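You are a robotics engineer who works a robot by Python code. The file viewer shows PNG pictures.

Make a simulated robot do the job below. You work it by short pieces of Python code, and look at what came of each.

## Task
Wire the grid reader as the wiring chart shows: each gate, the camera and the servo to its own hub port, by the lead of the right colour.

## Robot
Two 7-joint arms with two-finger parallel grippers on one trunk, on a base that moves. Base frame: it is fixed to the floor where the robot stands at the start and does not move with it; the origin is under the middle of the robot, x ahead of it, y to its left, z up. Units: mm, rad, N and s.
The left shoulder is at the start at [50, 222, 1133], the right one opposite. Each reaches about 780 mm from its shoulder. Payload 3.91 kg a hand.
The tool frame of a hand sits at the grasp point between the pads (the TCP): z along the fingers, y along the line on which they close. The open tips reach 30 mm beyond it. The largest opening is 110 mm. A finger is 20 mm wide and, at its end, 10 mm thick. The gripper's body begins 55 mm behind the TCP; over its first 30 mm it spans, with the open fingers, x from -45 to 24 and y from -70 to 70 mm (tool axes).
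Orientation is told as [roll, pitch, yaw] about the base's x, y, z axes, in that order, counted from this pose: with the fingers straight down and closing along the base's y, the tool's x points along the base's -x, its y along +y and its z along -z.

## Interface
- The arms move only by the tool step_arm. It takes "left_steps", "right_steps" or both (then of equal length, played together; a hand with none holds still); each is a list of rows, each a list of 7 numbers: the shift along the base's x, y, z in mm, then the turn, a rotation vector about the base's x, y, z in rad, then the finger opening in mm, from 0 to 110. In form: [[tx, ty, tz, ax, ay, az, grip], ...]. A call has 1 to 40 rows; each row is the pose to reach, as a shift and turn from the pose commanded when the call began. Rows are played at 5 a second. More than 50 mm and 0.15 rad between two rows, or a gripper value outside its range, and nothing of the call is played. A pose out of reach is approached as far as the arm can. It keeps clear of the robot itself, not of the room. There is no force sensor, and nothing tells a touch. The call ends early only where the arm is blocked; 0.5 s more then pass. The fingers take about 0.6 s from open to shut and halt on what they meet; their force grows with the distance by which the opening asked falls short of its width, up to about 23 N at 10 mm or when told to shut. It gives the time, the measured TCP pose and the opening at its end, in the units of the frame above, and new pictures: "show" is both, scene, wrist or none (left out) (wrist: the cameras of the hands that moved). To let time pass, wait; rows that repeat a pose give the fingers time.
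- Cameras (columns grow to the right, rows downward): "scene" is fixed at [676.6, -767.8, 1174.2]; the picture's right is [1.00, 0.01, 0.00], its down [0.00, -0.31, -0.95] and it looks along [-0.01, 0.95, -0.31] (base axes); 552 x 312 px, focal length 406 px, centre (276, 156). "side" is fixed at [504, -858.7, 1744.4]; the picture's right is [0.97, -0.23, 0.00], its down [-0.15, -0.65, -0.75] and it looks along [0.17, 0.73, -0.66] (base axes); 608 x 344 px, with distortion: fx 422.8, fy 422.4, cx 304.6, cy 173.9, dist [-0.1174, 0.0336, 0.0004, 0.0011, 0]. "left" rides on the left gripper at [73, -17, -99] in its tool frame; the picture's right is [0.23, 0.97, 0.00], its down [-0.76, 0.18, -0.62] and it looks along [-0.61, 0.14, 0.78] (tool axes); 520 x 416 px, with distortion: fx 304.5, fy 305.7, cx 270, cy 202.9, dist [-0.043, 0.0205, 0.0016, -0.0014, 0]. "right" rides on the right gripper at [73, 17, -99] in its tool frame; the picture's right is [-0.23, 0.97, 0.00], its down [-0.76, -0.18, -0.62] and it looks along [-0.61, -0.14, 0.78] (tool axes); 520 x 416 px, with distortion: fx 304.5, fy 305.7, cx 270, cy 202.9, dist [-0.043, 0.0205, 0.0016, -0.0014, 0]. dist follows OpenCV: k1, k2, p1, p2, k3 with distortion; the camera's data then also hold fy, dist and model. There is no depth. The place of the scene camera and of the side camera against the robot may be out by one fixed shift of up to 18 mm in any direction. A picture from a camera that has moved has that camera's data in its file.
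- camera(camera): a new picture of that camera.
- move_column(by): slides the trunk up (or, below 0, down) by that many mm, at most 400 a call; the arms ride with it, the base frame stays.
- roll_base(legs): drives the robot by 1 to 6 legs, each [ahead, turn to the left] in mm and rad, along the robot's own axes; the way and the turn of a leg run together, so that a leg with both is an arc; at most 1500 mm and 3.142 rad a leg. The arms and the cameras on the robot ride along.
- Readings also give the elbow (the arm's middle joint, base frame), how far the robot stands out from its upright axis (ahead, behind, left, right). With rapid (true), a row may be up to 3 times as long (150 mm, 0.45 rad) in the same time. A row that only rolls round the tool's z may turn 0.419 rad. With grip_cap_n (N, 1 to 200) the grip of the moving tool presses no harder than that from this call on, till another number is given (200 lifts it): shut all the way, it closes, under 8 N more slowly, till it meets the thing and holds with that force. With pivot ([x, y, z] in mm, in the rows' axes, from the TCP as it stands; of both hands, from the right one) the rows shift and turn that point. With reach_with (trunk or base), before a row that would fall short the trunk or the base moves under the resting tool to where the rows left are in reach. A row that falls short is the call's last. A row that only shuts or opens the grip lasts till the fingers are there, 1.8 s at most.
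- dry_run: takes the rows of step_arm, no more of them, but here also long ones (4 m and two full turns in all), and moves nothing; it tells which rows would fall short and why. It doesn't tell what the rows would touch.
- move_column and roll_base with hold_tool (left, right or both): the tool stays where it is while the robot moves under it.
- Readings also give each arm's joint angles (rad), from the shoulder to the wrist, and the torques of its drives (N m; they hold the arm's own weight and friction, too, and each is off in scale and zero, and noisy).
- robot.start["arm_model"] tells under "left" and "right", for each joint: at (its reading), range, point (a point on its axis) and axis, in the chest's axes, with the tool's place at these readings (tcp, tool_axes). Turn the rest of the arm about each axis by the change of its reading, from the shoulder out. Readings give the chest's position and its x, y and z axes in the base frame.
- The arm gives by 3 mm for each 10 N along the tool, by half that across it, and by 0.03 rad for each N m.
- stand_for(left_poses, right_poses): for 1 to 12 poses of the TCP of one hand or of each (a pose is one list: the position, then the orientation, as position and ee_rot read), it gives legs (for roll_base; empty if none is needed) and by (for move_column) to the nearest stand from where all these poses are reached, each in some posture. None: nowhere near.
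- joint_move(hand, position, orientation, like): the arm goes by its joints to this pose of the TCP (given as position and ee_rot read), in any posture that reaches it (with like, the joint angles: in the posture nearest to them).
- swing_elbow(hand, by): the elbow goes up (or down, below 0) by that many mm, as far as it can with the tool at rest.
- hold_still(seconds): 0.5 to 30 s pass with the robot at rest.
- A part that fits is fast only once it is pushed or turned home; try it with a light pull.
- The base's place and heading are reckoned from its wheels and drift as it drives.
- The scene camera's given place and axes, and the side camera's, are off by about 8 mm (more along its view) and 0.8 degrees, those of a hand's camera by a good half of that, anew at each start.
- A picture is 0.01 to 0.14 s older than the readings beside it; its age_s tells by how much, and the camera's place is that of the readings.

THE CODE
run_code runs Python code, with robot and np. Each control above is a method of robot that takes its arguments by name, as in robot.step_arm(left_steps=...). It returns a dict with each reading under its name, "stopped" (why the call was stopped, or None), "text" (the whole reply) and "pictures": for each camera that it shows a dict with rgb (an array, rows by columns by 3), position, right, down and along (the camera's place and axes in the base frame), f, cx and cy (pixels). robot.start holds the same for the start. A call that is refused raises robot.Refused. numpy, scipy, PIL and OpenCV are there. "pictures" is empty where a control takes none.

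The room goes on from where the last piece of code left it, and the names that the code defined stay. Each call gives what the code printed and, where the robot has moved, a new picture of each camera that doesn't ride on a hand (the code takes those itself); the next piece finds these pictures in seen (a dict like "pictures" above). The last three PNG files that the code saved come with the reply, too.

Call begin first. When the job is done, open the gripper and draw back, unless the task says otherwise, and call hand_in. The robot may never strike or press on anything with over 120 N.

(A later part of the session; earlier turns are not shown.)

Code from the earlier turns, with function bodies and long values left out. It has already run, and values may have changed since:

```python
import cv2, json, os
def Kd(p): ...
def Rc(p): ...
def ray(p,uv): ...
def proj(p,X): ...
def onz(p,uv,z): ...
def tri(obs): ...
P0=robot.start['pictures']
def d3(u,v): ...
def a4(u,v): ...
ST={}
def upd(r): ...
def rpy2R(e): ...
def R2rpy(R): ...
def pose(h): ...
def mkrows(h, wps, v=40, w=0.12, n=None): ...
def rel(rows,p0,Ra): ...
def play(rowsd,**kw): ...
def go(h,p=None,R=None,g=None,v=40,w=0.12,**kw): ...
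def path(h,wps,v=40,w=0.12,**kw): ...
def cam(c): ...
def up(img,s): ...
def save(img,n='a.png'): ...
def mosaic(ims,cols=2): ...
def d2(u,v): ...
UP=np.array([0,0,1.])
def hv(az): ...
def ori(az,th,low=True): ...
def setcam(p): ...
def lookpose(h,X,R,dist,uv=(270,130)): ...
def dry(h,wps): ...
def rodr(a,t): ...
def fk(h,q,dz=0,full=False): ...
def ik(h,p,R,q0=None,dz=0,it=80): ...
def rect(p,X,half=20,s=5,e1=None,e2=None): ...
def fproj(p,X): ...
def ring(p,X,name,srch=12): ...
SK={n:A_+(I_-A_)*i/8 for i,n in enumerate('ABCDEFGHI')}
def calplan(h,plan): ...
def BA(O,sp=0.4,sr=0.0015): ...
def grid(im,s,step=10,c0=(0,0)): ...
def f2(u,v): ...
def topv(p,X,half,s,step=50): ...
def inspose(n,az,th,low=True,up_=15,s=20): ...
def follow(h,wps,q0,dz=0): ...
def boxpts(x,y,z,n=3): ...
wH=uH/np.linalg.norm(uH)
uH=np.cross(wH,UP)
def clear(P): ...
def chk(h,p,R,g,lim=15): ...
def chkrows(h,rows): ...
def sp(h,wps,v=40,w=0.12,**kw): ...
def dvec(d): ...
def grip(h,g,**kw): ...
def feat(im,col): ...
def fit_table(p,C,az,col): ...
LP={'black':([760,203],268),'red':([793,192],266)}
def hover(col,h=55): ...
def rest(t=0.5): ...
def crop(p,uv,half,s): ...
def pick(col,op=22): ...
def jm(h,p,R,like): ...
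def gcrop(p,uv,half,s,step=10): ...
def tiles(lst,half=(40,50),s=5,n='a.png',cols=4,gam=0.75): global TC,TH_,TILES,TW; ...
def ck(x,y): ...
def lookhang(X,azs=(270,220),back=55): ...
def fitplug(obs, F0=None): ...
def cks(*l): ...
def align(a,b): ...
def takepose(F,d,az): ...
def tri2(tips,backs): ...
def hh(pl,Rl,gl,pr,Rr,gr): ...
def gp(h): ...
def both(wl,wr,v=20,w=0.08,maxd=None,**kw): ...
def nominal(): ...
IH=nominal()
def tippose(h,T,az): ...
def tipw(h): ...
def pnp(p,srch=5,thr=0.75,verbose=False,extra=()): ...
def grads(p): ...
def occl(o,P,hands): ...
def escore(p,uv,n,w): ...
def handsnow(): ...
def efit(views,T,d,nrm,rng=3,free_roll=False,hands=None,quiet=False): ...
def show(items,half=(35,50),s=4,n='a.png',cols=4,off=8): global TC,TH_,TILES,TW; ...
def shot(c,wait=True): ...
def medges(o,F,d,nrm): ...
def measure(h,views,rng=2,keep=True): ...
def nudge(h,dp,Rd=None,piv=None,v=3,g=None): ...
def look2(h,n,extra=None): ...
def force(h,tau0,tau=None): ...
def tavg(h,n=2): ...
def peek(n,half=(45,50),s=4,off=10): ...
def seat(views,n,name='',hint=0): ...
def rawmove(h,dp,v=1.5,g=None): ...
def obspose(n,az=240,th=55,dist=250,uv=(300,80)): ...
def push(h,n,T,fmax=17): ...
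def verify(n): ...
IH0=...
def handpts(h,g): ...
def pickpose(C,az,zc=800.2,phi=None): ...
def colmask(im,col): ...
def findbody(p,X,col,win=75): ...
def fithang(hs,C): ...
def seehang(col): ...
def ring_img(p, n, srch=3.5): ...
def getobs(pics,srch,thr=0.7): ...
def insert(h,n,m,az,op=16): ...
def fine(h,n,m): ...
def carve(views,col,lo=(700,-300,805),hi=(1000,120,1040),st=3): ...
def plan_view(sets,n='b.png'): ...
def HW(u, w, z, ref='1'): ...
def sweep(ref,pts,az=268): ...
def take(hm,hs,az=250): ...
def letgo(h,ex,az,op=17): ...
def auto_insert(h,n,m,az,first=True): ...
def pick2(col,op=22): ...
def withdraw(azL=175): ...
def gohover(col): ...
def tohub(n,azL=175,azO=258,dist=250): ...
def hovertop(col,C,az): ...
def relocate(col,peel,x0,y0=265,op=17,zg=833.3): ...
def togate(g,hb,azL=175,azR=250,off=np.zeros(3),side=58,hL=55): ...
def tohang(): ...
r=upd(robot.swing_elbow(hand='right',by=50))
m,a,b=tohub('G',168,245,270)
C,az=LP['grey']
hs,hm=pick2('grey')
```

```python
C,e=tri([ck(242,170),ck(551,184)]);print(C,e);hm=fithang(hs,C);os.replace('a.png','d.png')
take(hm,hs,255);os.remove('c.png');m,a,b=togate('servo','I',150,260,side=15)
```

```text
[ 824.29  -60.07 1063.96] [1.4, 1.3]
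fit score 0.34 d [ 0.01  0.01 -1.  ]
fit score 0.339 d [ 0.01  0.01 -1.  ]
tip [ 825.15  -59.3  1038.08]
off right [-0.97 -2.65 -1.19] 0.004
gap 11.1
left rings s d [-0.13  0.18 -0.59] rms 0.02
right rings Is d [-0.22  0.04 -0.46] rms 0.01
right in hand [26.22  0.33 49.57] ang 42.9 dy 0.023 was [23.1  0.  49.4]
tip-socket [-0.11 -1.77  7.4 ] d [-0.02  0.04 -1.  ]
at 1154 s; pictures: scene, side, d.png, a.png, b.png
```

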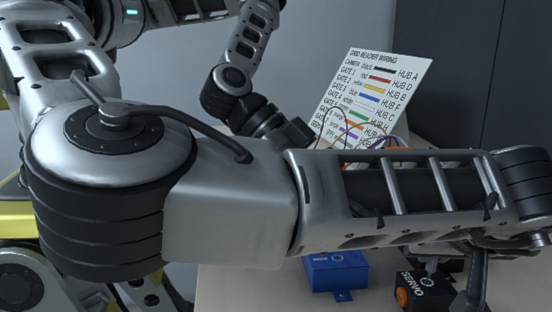

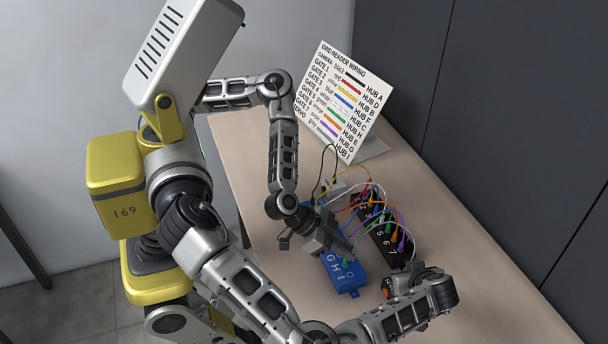

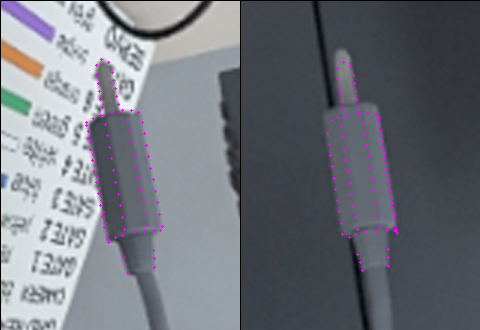

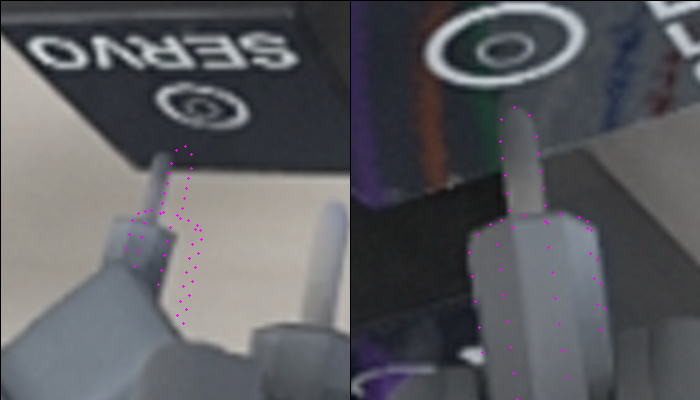

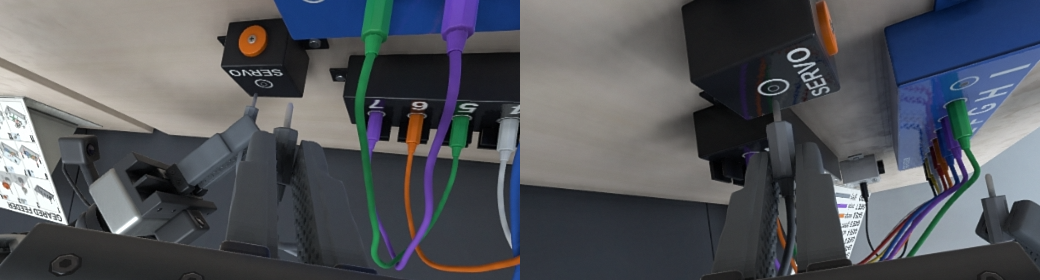

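```python
T,e=tri([ck(163,152),ck(514,107)]);print(T-SK['servo'],e)
IH['right']=(b['tR2'].T@(T-b['tp2']),IH0['right'][1]);m=measure('right',[a,b],1);print(m[0]-SK['servo'],m[1])
show([(a,*m),(b,*m)],half=(35,40),s=5,off=10,n='b.png')
m,a,b=fine('right','servo',m)
```

```text
[-0.87 -5.27  9.1 ] [0.1, 0.1]
right in hand [27.19  0.62 46.17] ang 39.9 dy -0.0 was [27.5   0.91 45.86]
[-0.55 -4.84  9.1 ] [ 0.    0.09 -1.  ]
left rings s d [-0.1   0.24 -0.51] rms 0.02
right rings Is d [-0.42  0.62 -0.35] rms 0.03
right in hand [27.27  0.64 45.99] ang 40.7 dy 0.002 was [27.19  0.62 46.17]
tip-socket [ 0.14 -0.29  3.34] d [-0.01 -0.01 -1.  ]
at 1156 s; pictures: scene, side, b.png, a.png
```

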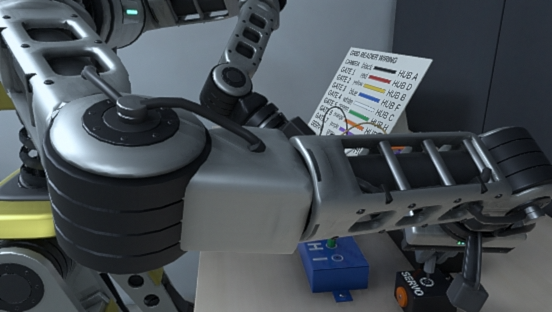

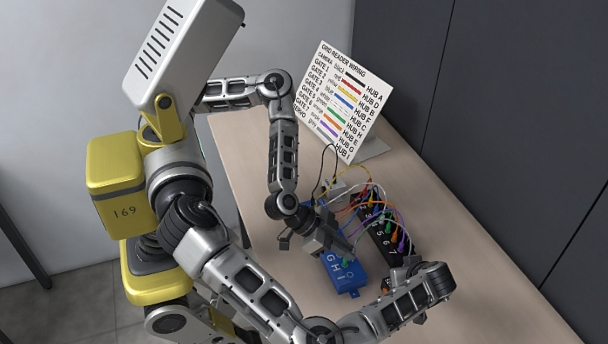

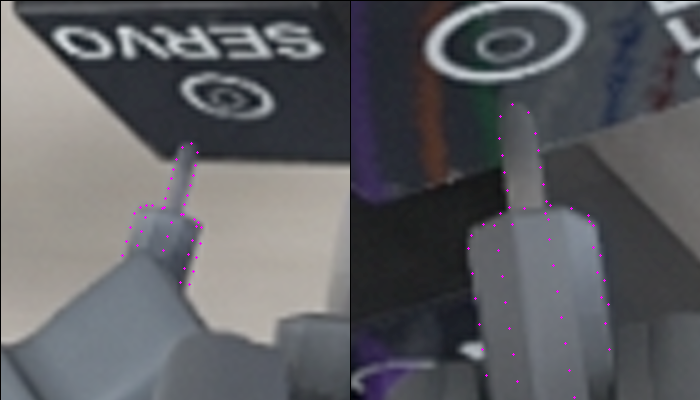

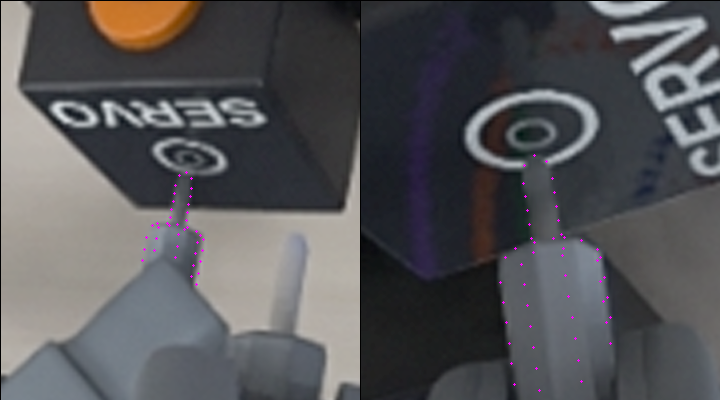

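```python
if insert('right','servo',m,260):
    os.replace('a.png','c.png')
    m,a,b=tohub('I',150,245,250);print(ST['left_joint angles'],ST['right_elbow'])
```

```text
[] [0.922, 1.002, -1.014, 1.342, 1.913, -1.23, -1.276]
right servo cmd/depth/force [(5.0, 4.2, 2.9), (13.0, 8.8, 7.8), (15.5, 9.5, 10.6), (18.0, 15.0, 9.3), (20.5, 14.1, 10.9), (23.0, 14.1, 15.6), (25.5, 14.2, 19.3)] lat [-4.3  -1.45]
seat servo gap -1.0 score 0.272
left rings I d [ 0.04 -0.54  0.35] rms 0.01
right rings I d [-1.08  0.33  0.46] rms 0.02
left in hand [18.75 -0.53 48.01] ang 50.1 dy -0.012 was [21.   0.  47.5]
tip-socket [ 2.05 -0.26 10.57] d [ 0.   -0.01 -1.  ]
left rings I d [-0.12  0.32 -0.76] rms 0.01
right rings I d [-0.83  0.29  0.39] rms 0.02
left in hand [19.01 -0.81 47.23] ang 49.8 dy -0.023 was [18.75 -0.53 48.01]
tip-socket [-0.13 -0.75  3.25] d [ 0.   -0.03 -1.  ]
[1.566, -0.326, -2.103, 1.621, -2.602, 1.148, -1.215] [464.6, -618.4, 1169.3]
at 1180 s; pictures: scene, side, c.png, b.png, a.png
```

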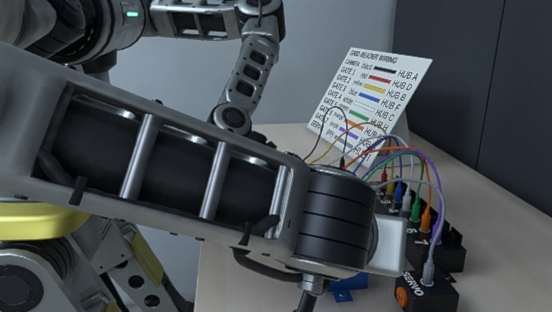

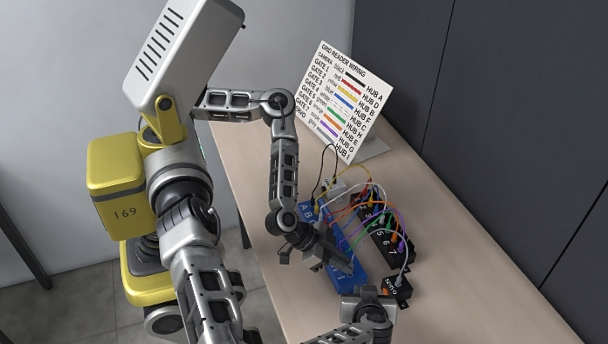

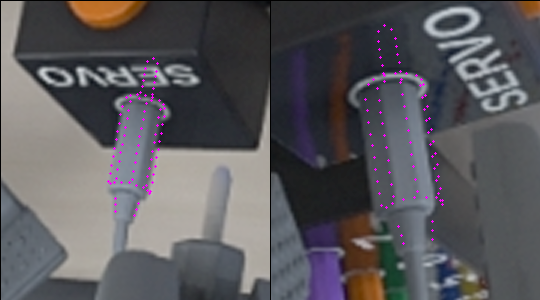

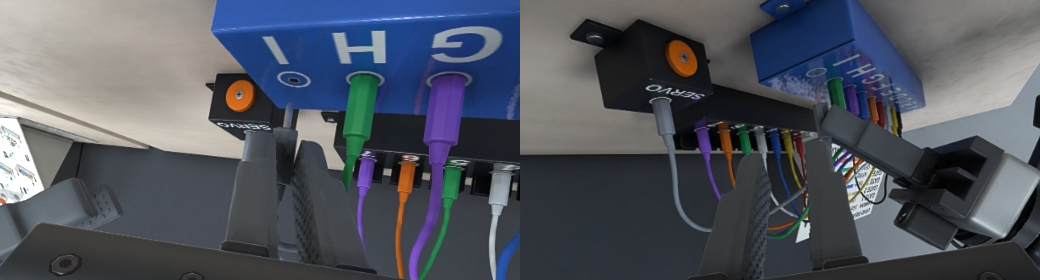

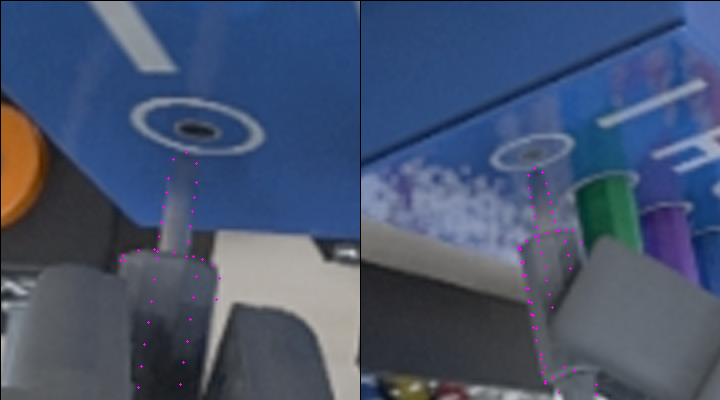

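```python
m=(m[0]+np.array([0,0.15,0]),m[1],m[2])
if insert('left','I',m,150): withdraw(150)
```

```text
[] [1.566, -0.326, -2.103, 1.621, -2.602, 1.148, -1.215]
left I cmd/depth/force [(5.0, 3.2, 2.3), (13.0, 8.4, 8.9), (15.5, 11.1, 8.4), (18.0, 14.1, 8.9), (20.5, 14.2, 13.9), (23.0, 14.5, 19.2)] lat [-0.56  1.18]
seat I gap 0.0 score 0.275
at 1201 s; pictures: scene, side, a.png, b.png
```

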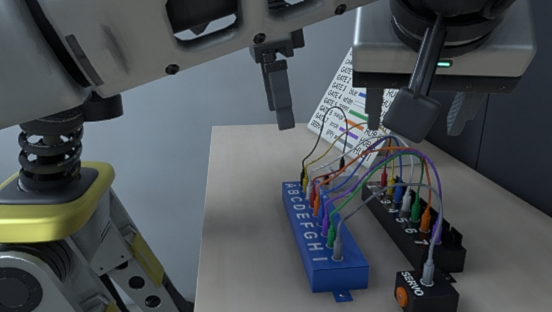

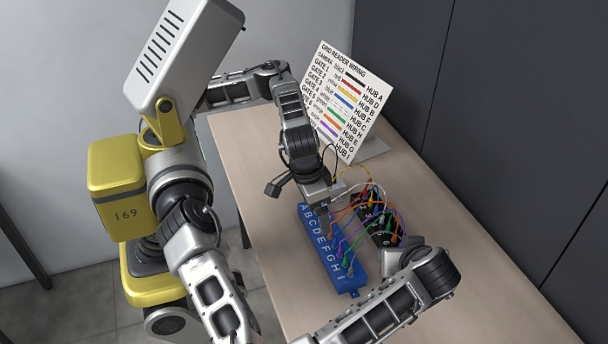

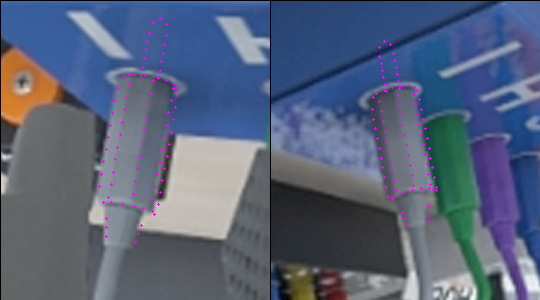

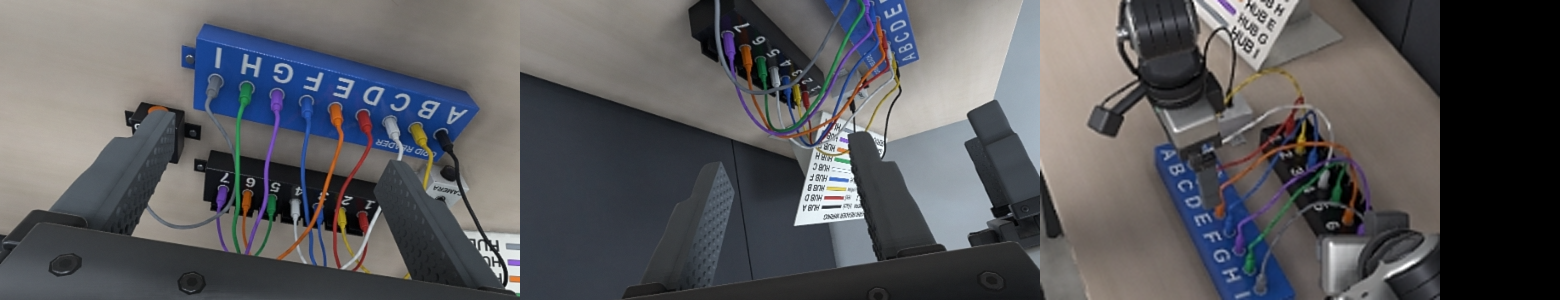

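```python
INS={}
for n,az in(('H',165),('E',175),('B',182)):
    R=ori(az,48);p=SK[n]-uH*62+UP*58
    sp('left',[(p+UP*25,R,110),(p,R,110)],v=18);INS[n]=shot('left')
def front(p,n,hw=52,s=5):
    c=SK[n]+UP*16-uH*4;im=rect(p,c,(hw,24),s,-wH,-UP);im=(255*(im/255.)**0.8).astype(np.uint8);return im
save(mosaic([front(INS[n],n) for n in 'BEH'],3))
save(mosaic([up(INS[n]['rgb'][20:200,60:460][::-1,::-1],2) for n in 'BEH'],1),'b.png')
```

```text
at 1208 s; pictures: scene, side, a.png, b.png
```

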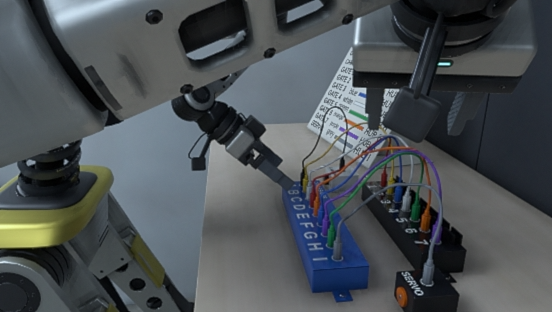

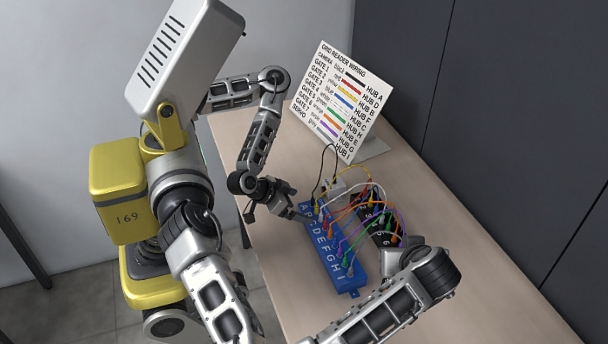

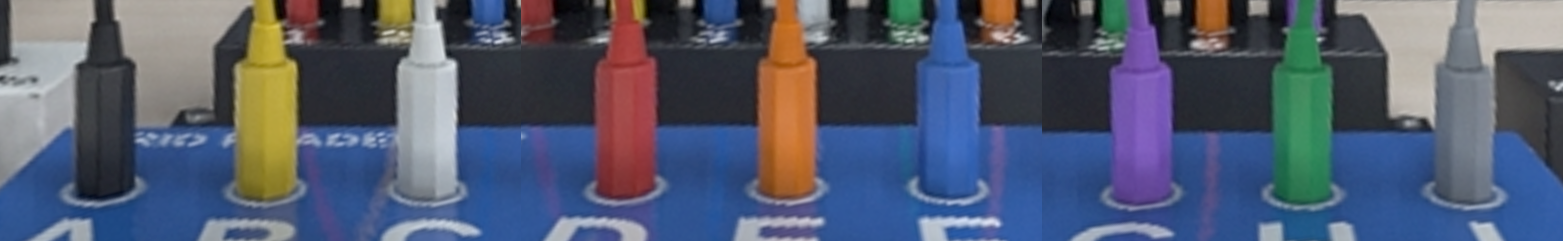

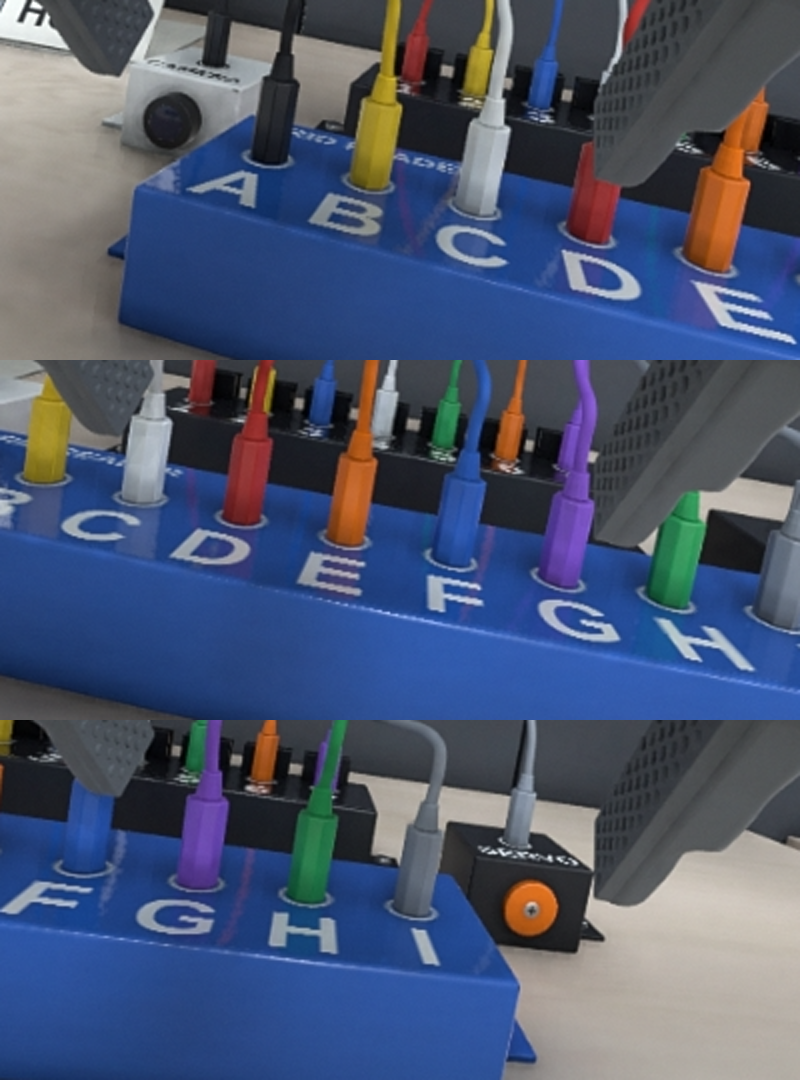

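```python
R=ori(178,48);p=SK['D']-uH*75+UP*85+wH*12;sp('left',[(pose('left')[0]-uH*15+UP*25,None,110),(p,R,110)],v=18);g1=shot('left')
R=ori(178,48);p=SK['G']-uH*75+UP*85;sp('left',[(p,ori(168,48),110)],v=18);g2=shot('left')
R=ori(150,48);p=SK['cam']+hv(150)*95+UP*60;sp('left',[([660,-60,1000],ori(170,35),110),([690,130,990],ori(150,40),110),(p,R,110)],v=22);g3=shot('left')
R=ori(262,48);p=SK['servo']+hv(262)*70+UP*58;sp('right',[(p+UP*120+hv(262)*40,R,110),(p,R,110)],v=22);g4=shot('right')
def fr2(p,n,hw,s=5):
    c=SK[n]+UP*16;v=c-p['position'];v[2]=0;v/=np.linalg.norm(v)
    e1=-wH if n not in('cam','servo') else np.cross(v,UP);return (255*(rect(p,c-v*4,(hw,24),s,e1,-UP)/255.)**0.75).astype(np.uint8)
save(mosaic([fr2(g1,'4',128),fr2(g2,'4',128),fr2(INS['E'],'4',128)],1))
save(mosaic([fr2(g3,'cam',22,7),fr2(g4,'servo',22,7),up(g4['rgb'][60:172,200:340][::-1,::-1],3)],3),'b.png')
```

```text
Traceback (most recent call last):
  File "code111", line 4, in <module>
    R=ori(150,48);p=SK['cam']+hv(150)*95+UP*60;sp('left',[([660,-60,1000],ori(170,35),110),([690,130,990],ori(150,40),110),(p,R,110)],v=22);g3=shot('left')
                                               ~~^^^^^^^^^^^^^^^^^^^^^^^^^^^^^^^^^^^^^^^^^^^^^^^^^^^^^^^^^^^^^^^^^^^^^^^^^^^^^^^^^^^^^^^^^^
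  File "code17", line 35, in sp
    if not t.startswith('every'): raise RuntimeError(t)
                                  ^^^^^^^^^^^^^^^^^^^^^
RuntimeError: left hand would fall short: row 12, 13, 14, 15, 16, 17, 18 (row 12: joint 4 at its end (1 is at the shoulder); short by 15.0 mm and 0.035 rad; another posture of the arm reaches the last pose; with reach_with the robot looks for a place from which the rows are in reach)
at 1213 s; pictures: scene, side
```

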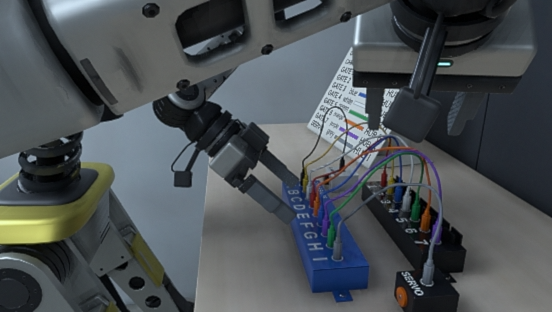

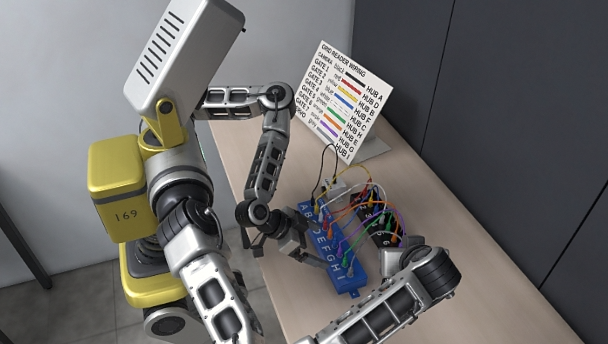

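```python
R=ori(262,48);p=SK['servo']+hv(262)*70+UP*58;sp('right',[(p+UP*120+hv(262)*40,R,110),(p,R,110)],v=22);g4=shot('right')
def fr2(p,n,hw,s=5):
    c=SK[n]+UP*16;v=c-p['position'];v[2]=0;v/=np.linalg.norm(v)
    e1=-wH if n not in('cam','servo') else np.cross(v,UP);return (255*(rect(p,c-v*4,(hw,24),s,e1,-UP)/255.)**0.75).astype(np.uint8)
save(mosaic([fr2(g1,'4',128),fr2(g2,'4',128),fr2(INS['E'],'4',128)],1))
save(mosaic([fr2(INS['B'],'cam',22,7),fr2(g1,'cam',22,7),fr2(g4,'servo',22,7),fr2(INS['H'],'servo',22,7)],4),'b.png')
```

```text
at 1216 s; pictures: scene, side, a.png, b.png
```

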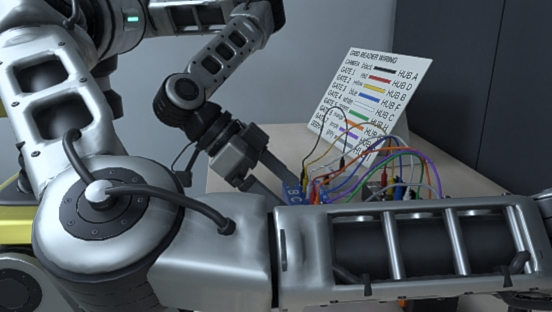

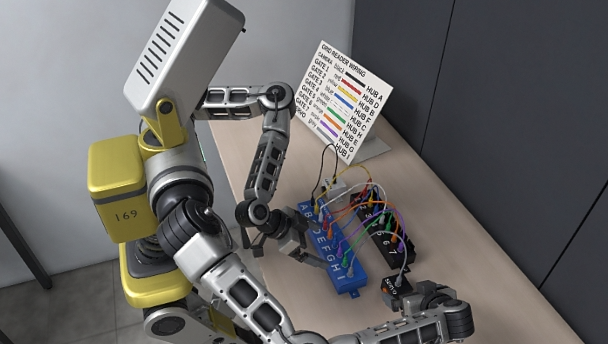

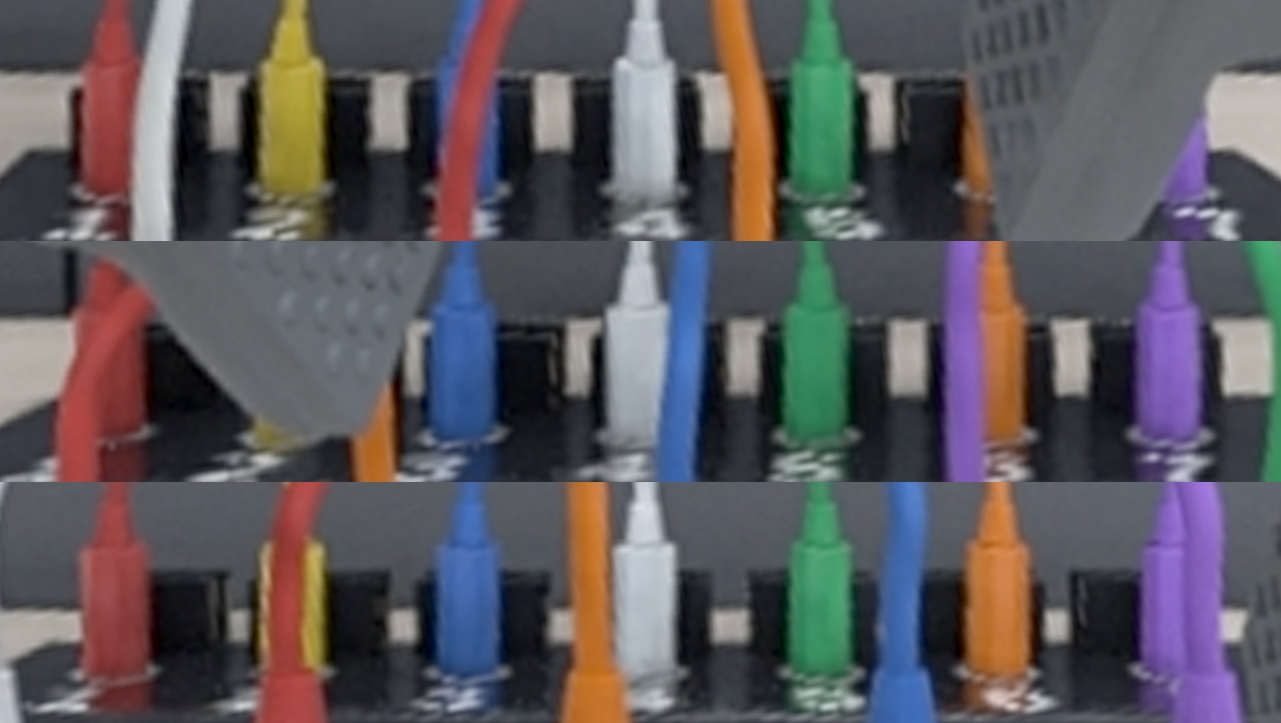

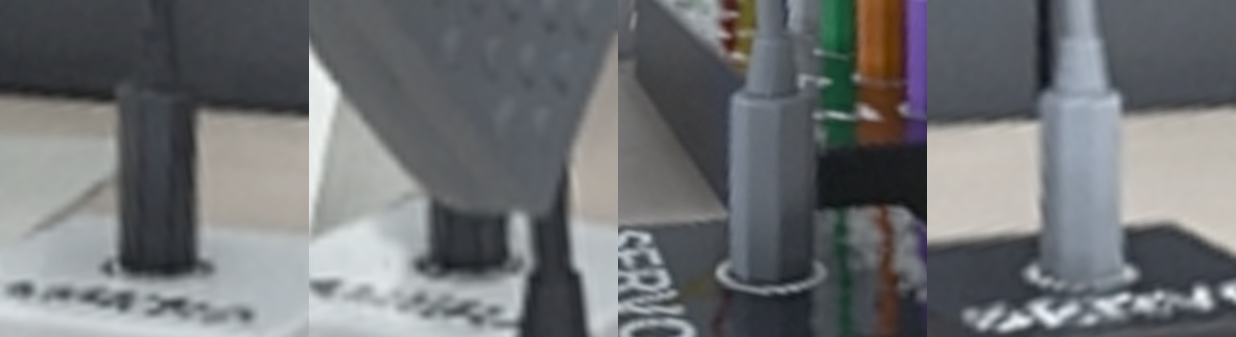

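```python
p=pose('right')[0];sp('right',[(p+hv(262)*40+UP*90,None,110),([780,-560,1130],ori(255,40),110)],v=22)
p=pose('left')[0];sp('left',[(p-uH*25+UP*70,ori(170,35),110),([630,-120,1090],ori(180,5),110),([600,200,1100],ori(180,0),110)],v=22)
r=rest(5);print(r['left_position'],r['right_position'],r['left_finger_gap'],r['right_finger_gap'])
c=cam('side');d=cam('scene')
save(mosaic([up(c['rgb'][30:320,230:440],3),up(P0['side']['rgb'][30:320,230:440],3)]))
```

```text
[599.0, 199.5, 1101.7] [780.1, -560.4, 1127.6] 109.9 110.3
at 1230 s; pictures: scene, side, a.png
```

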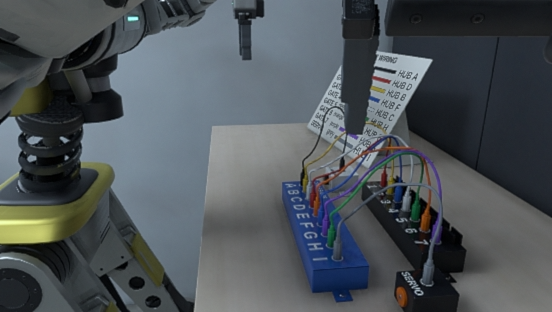

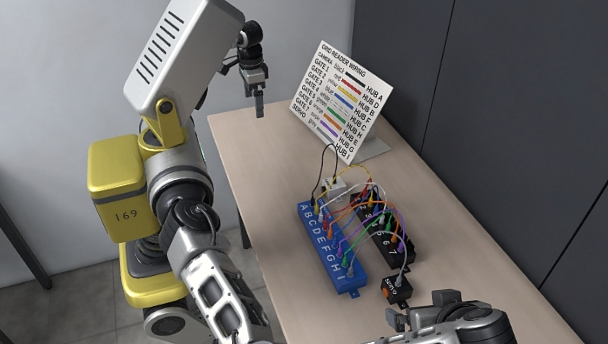

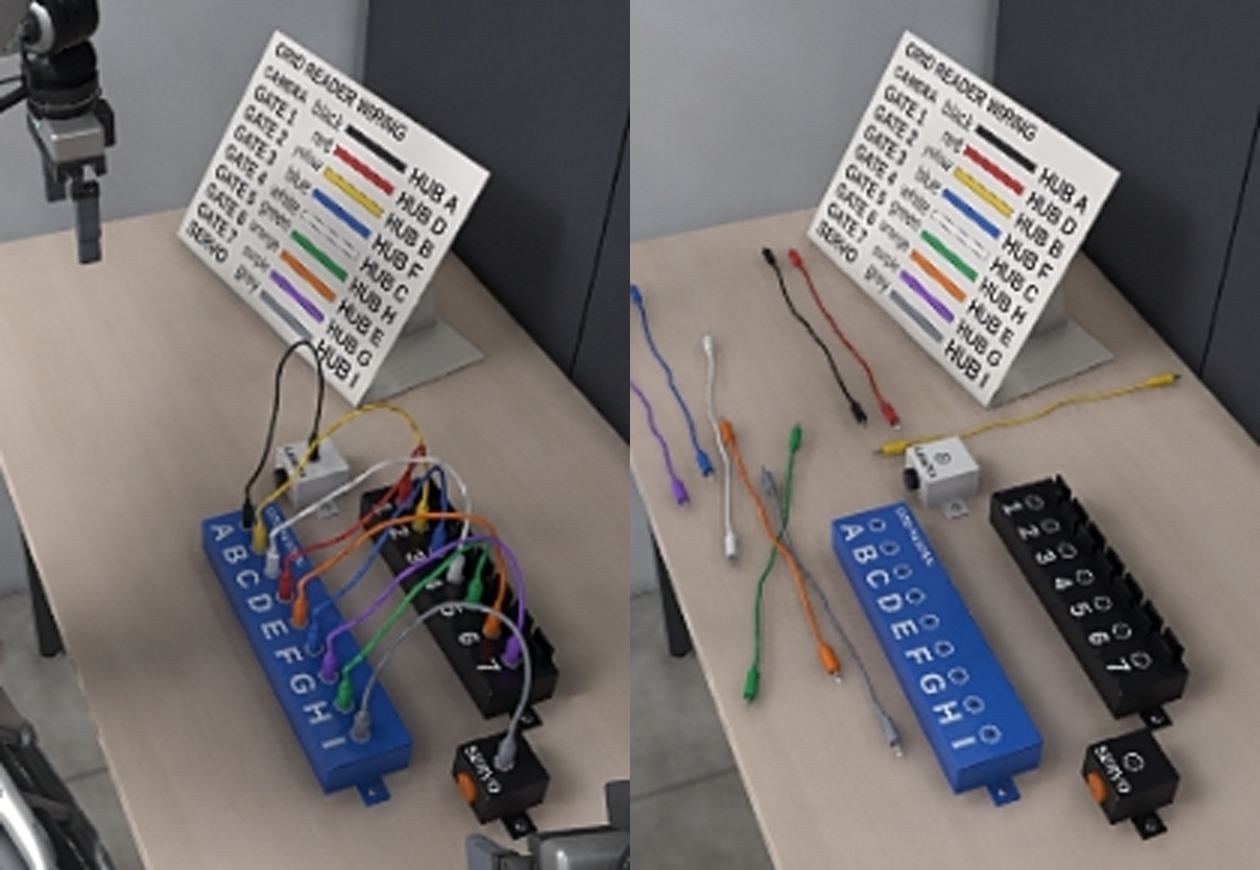

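Request:
hand_in()

```text
Handed in.
```

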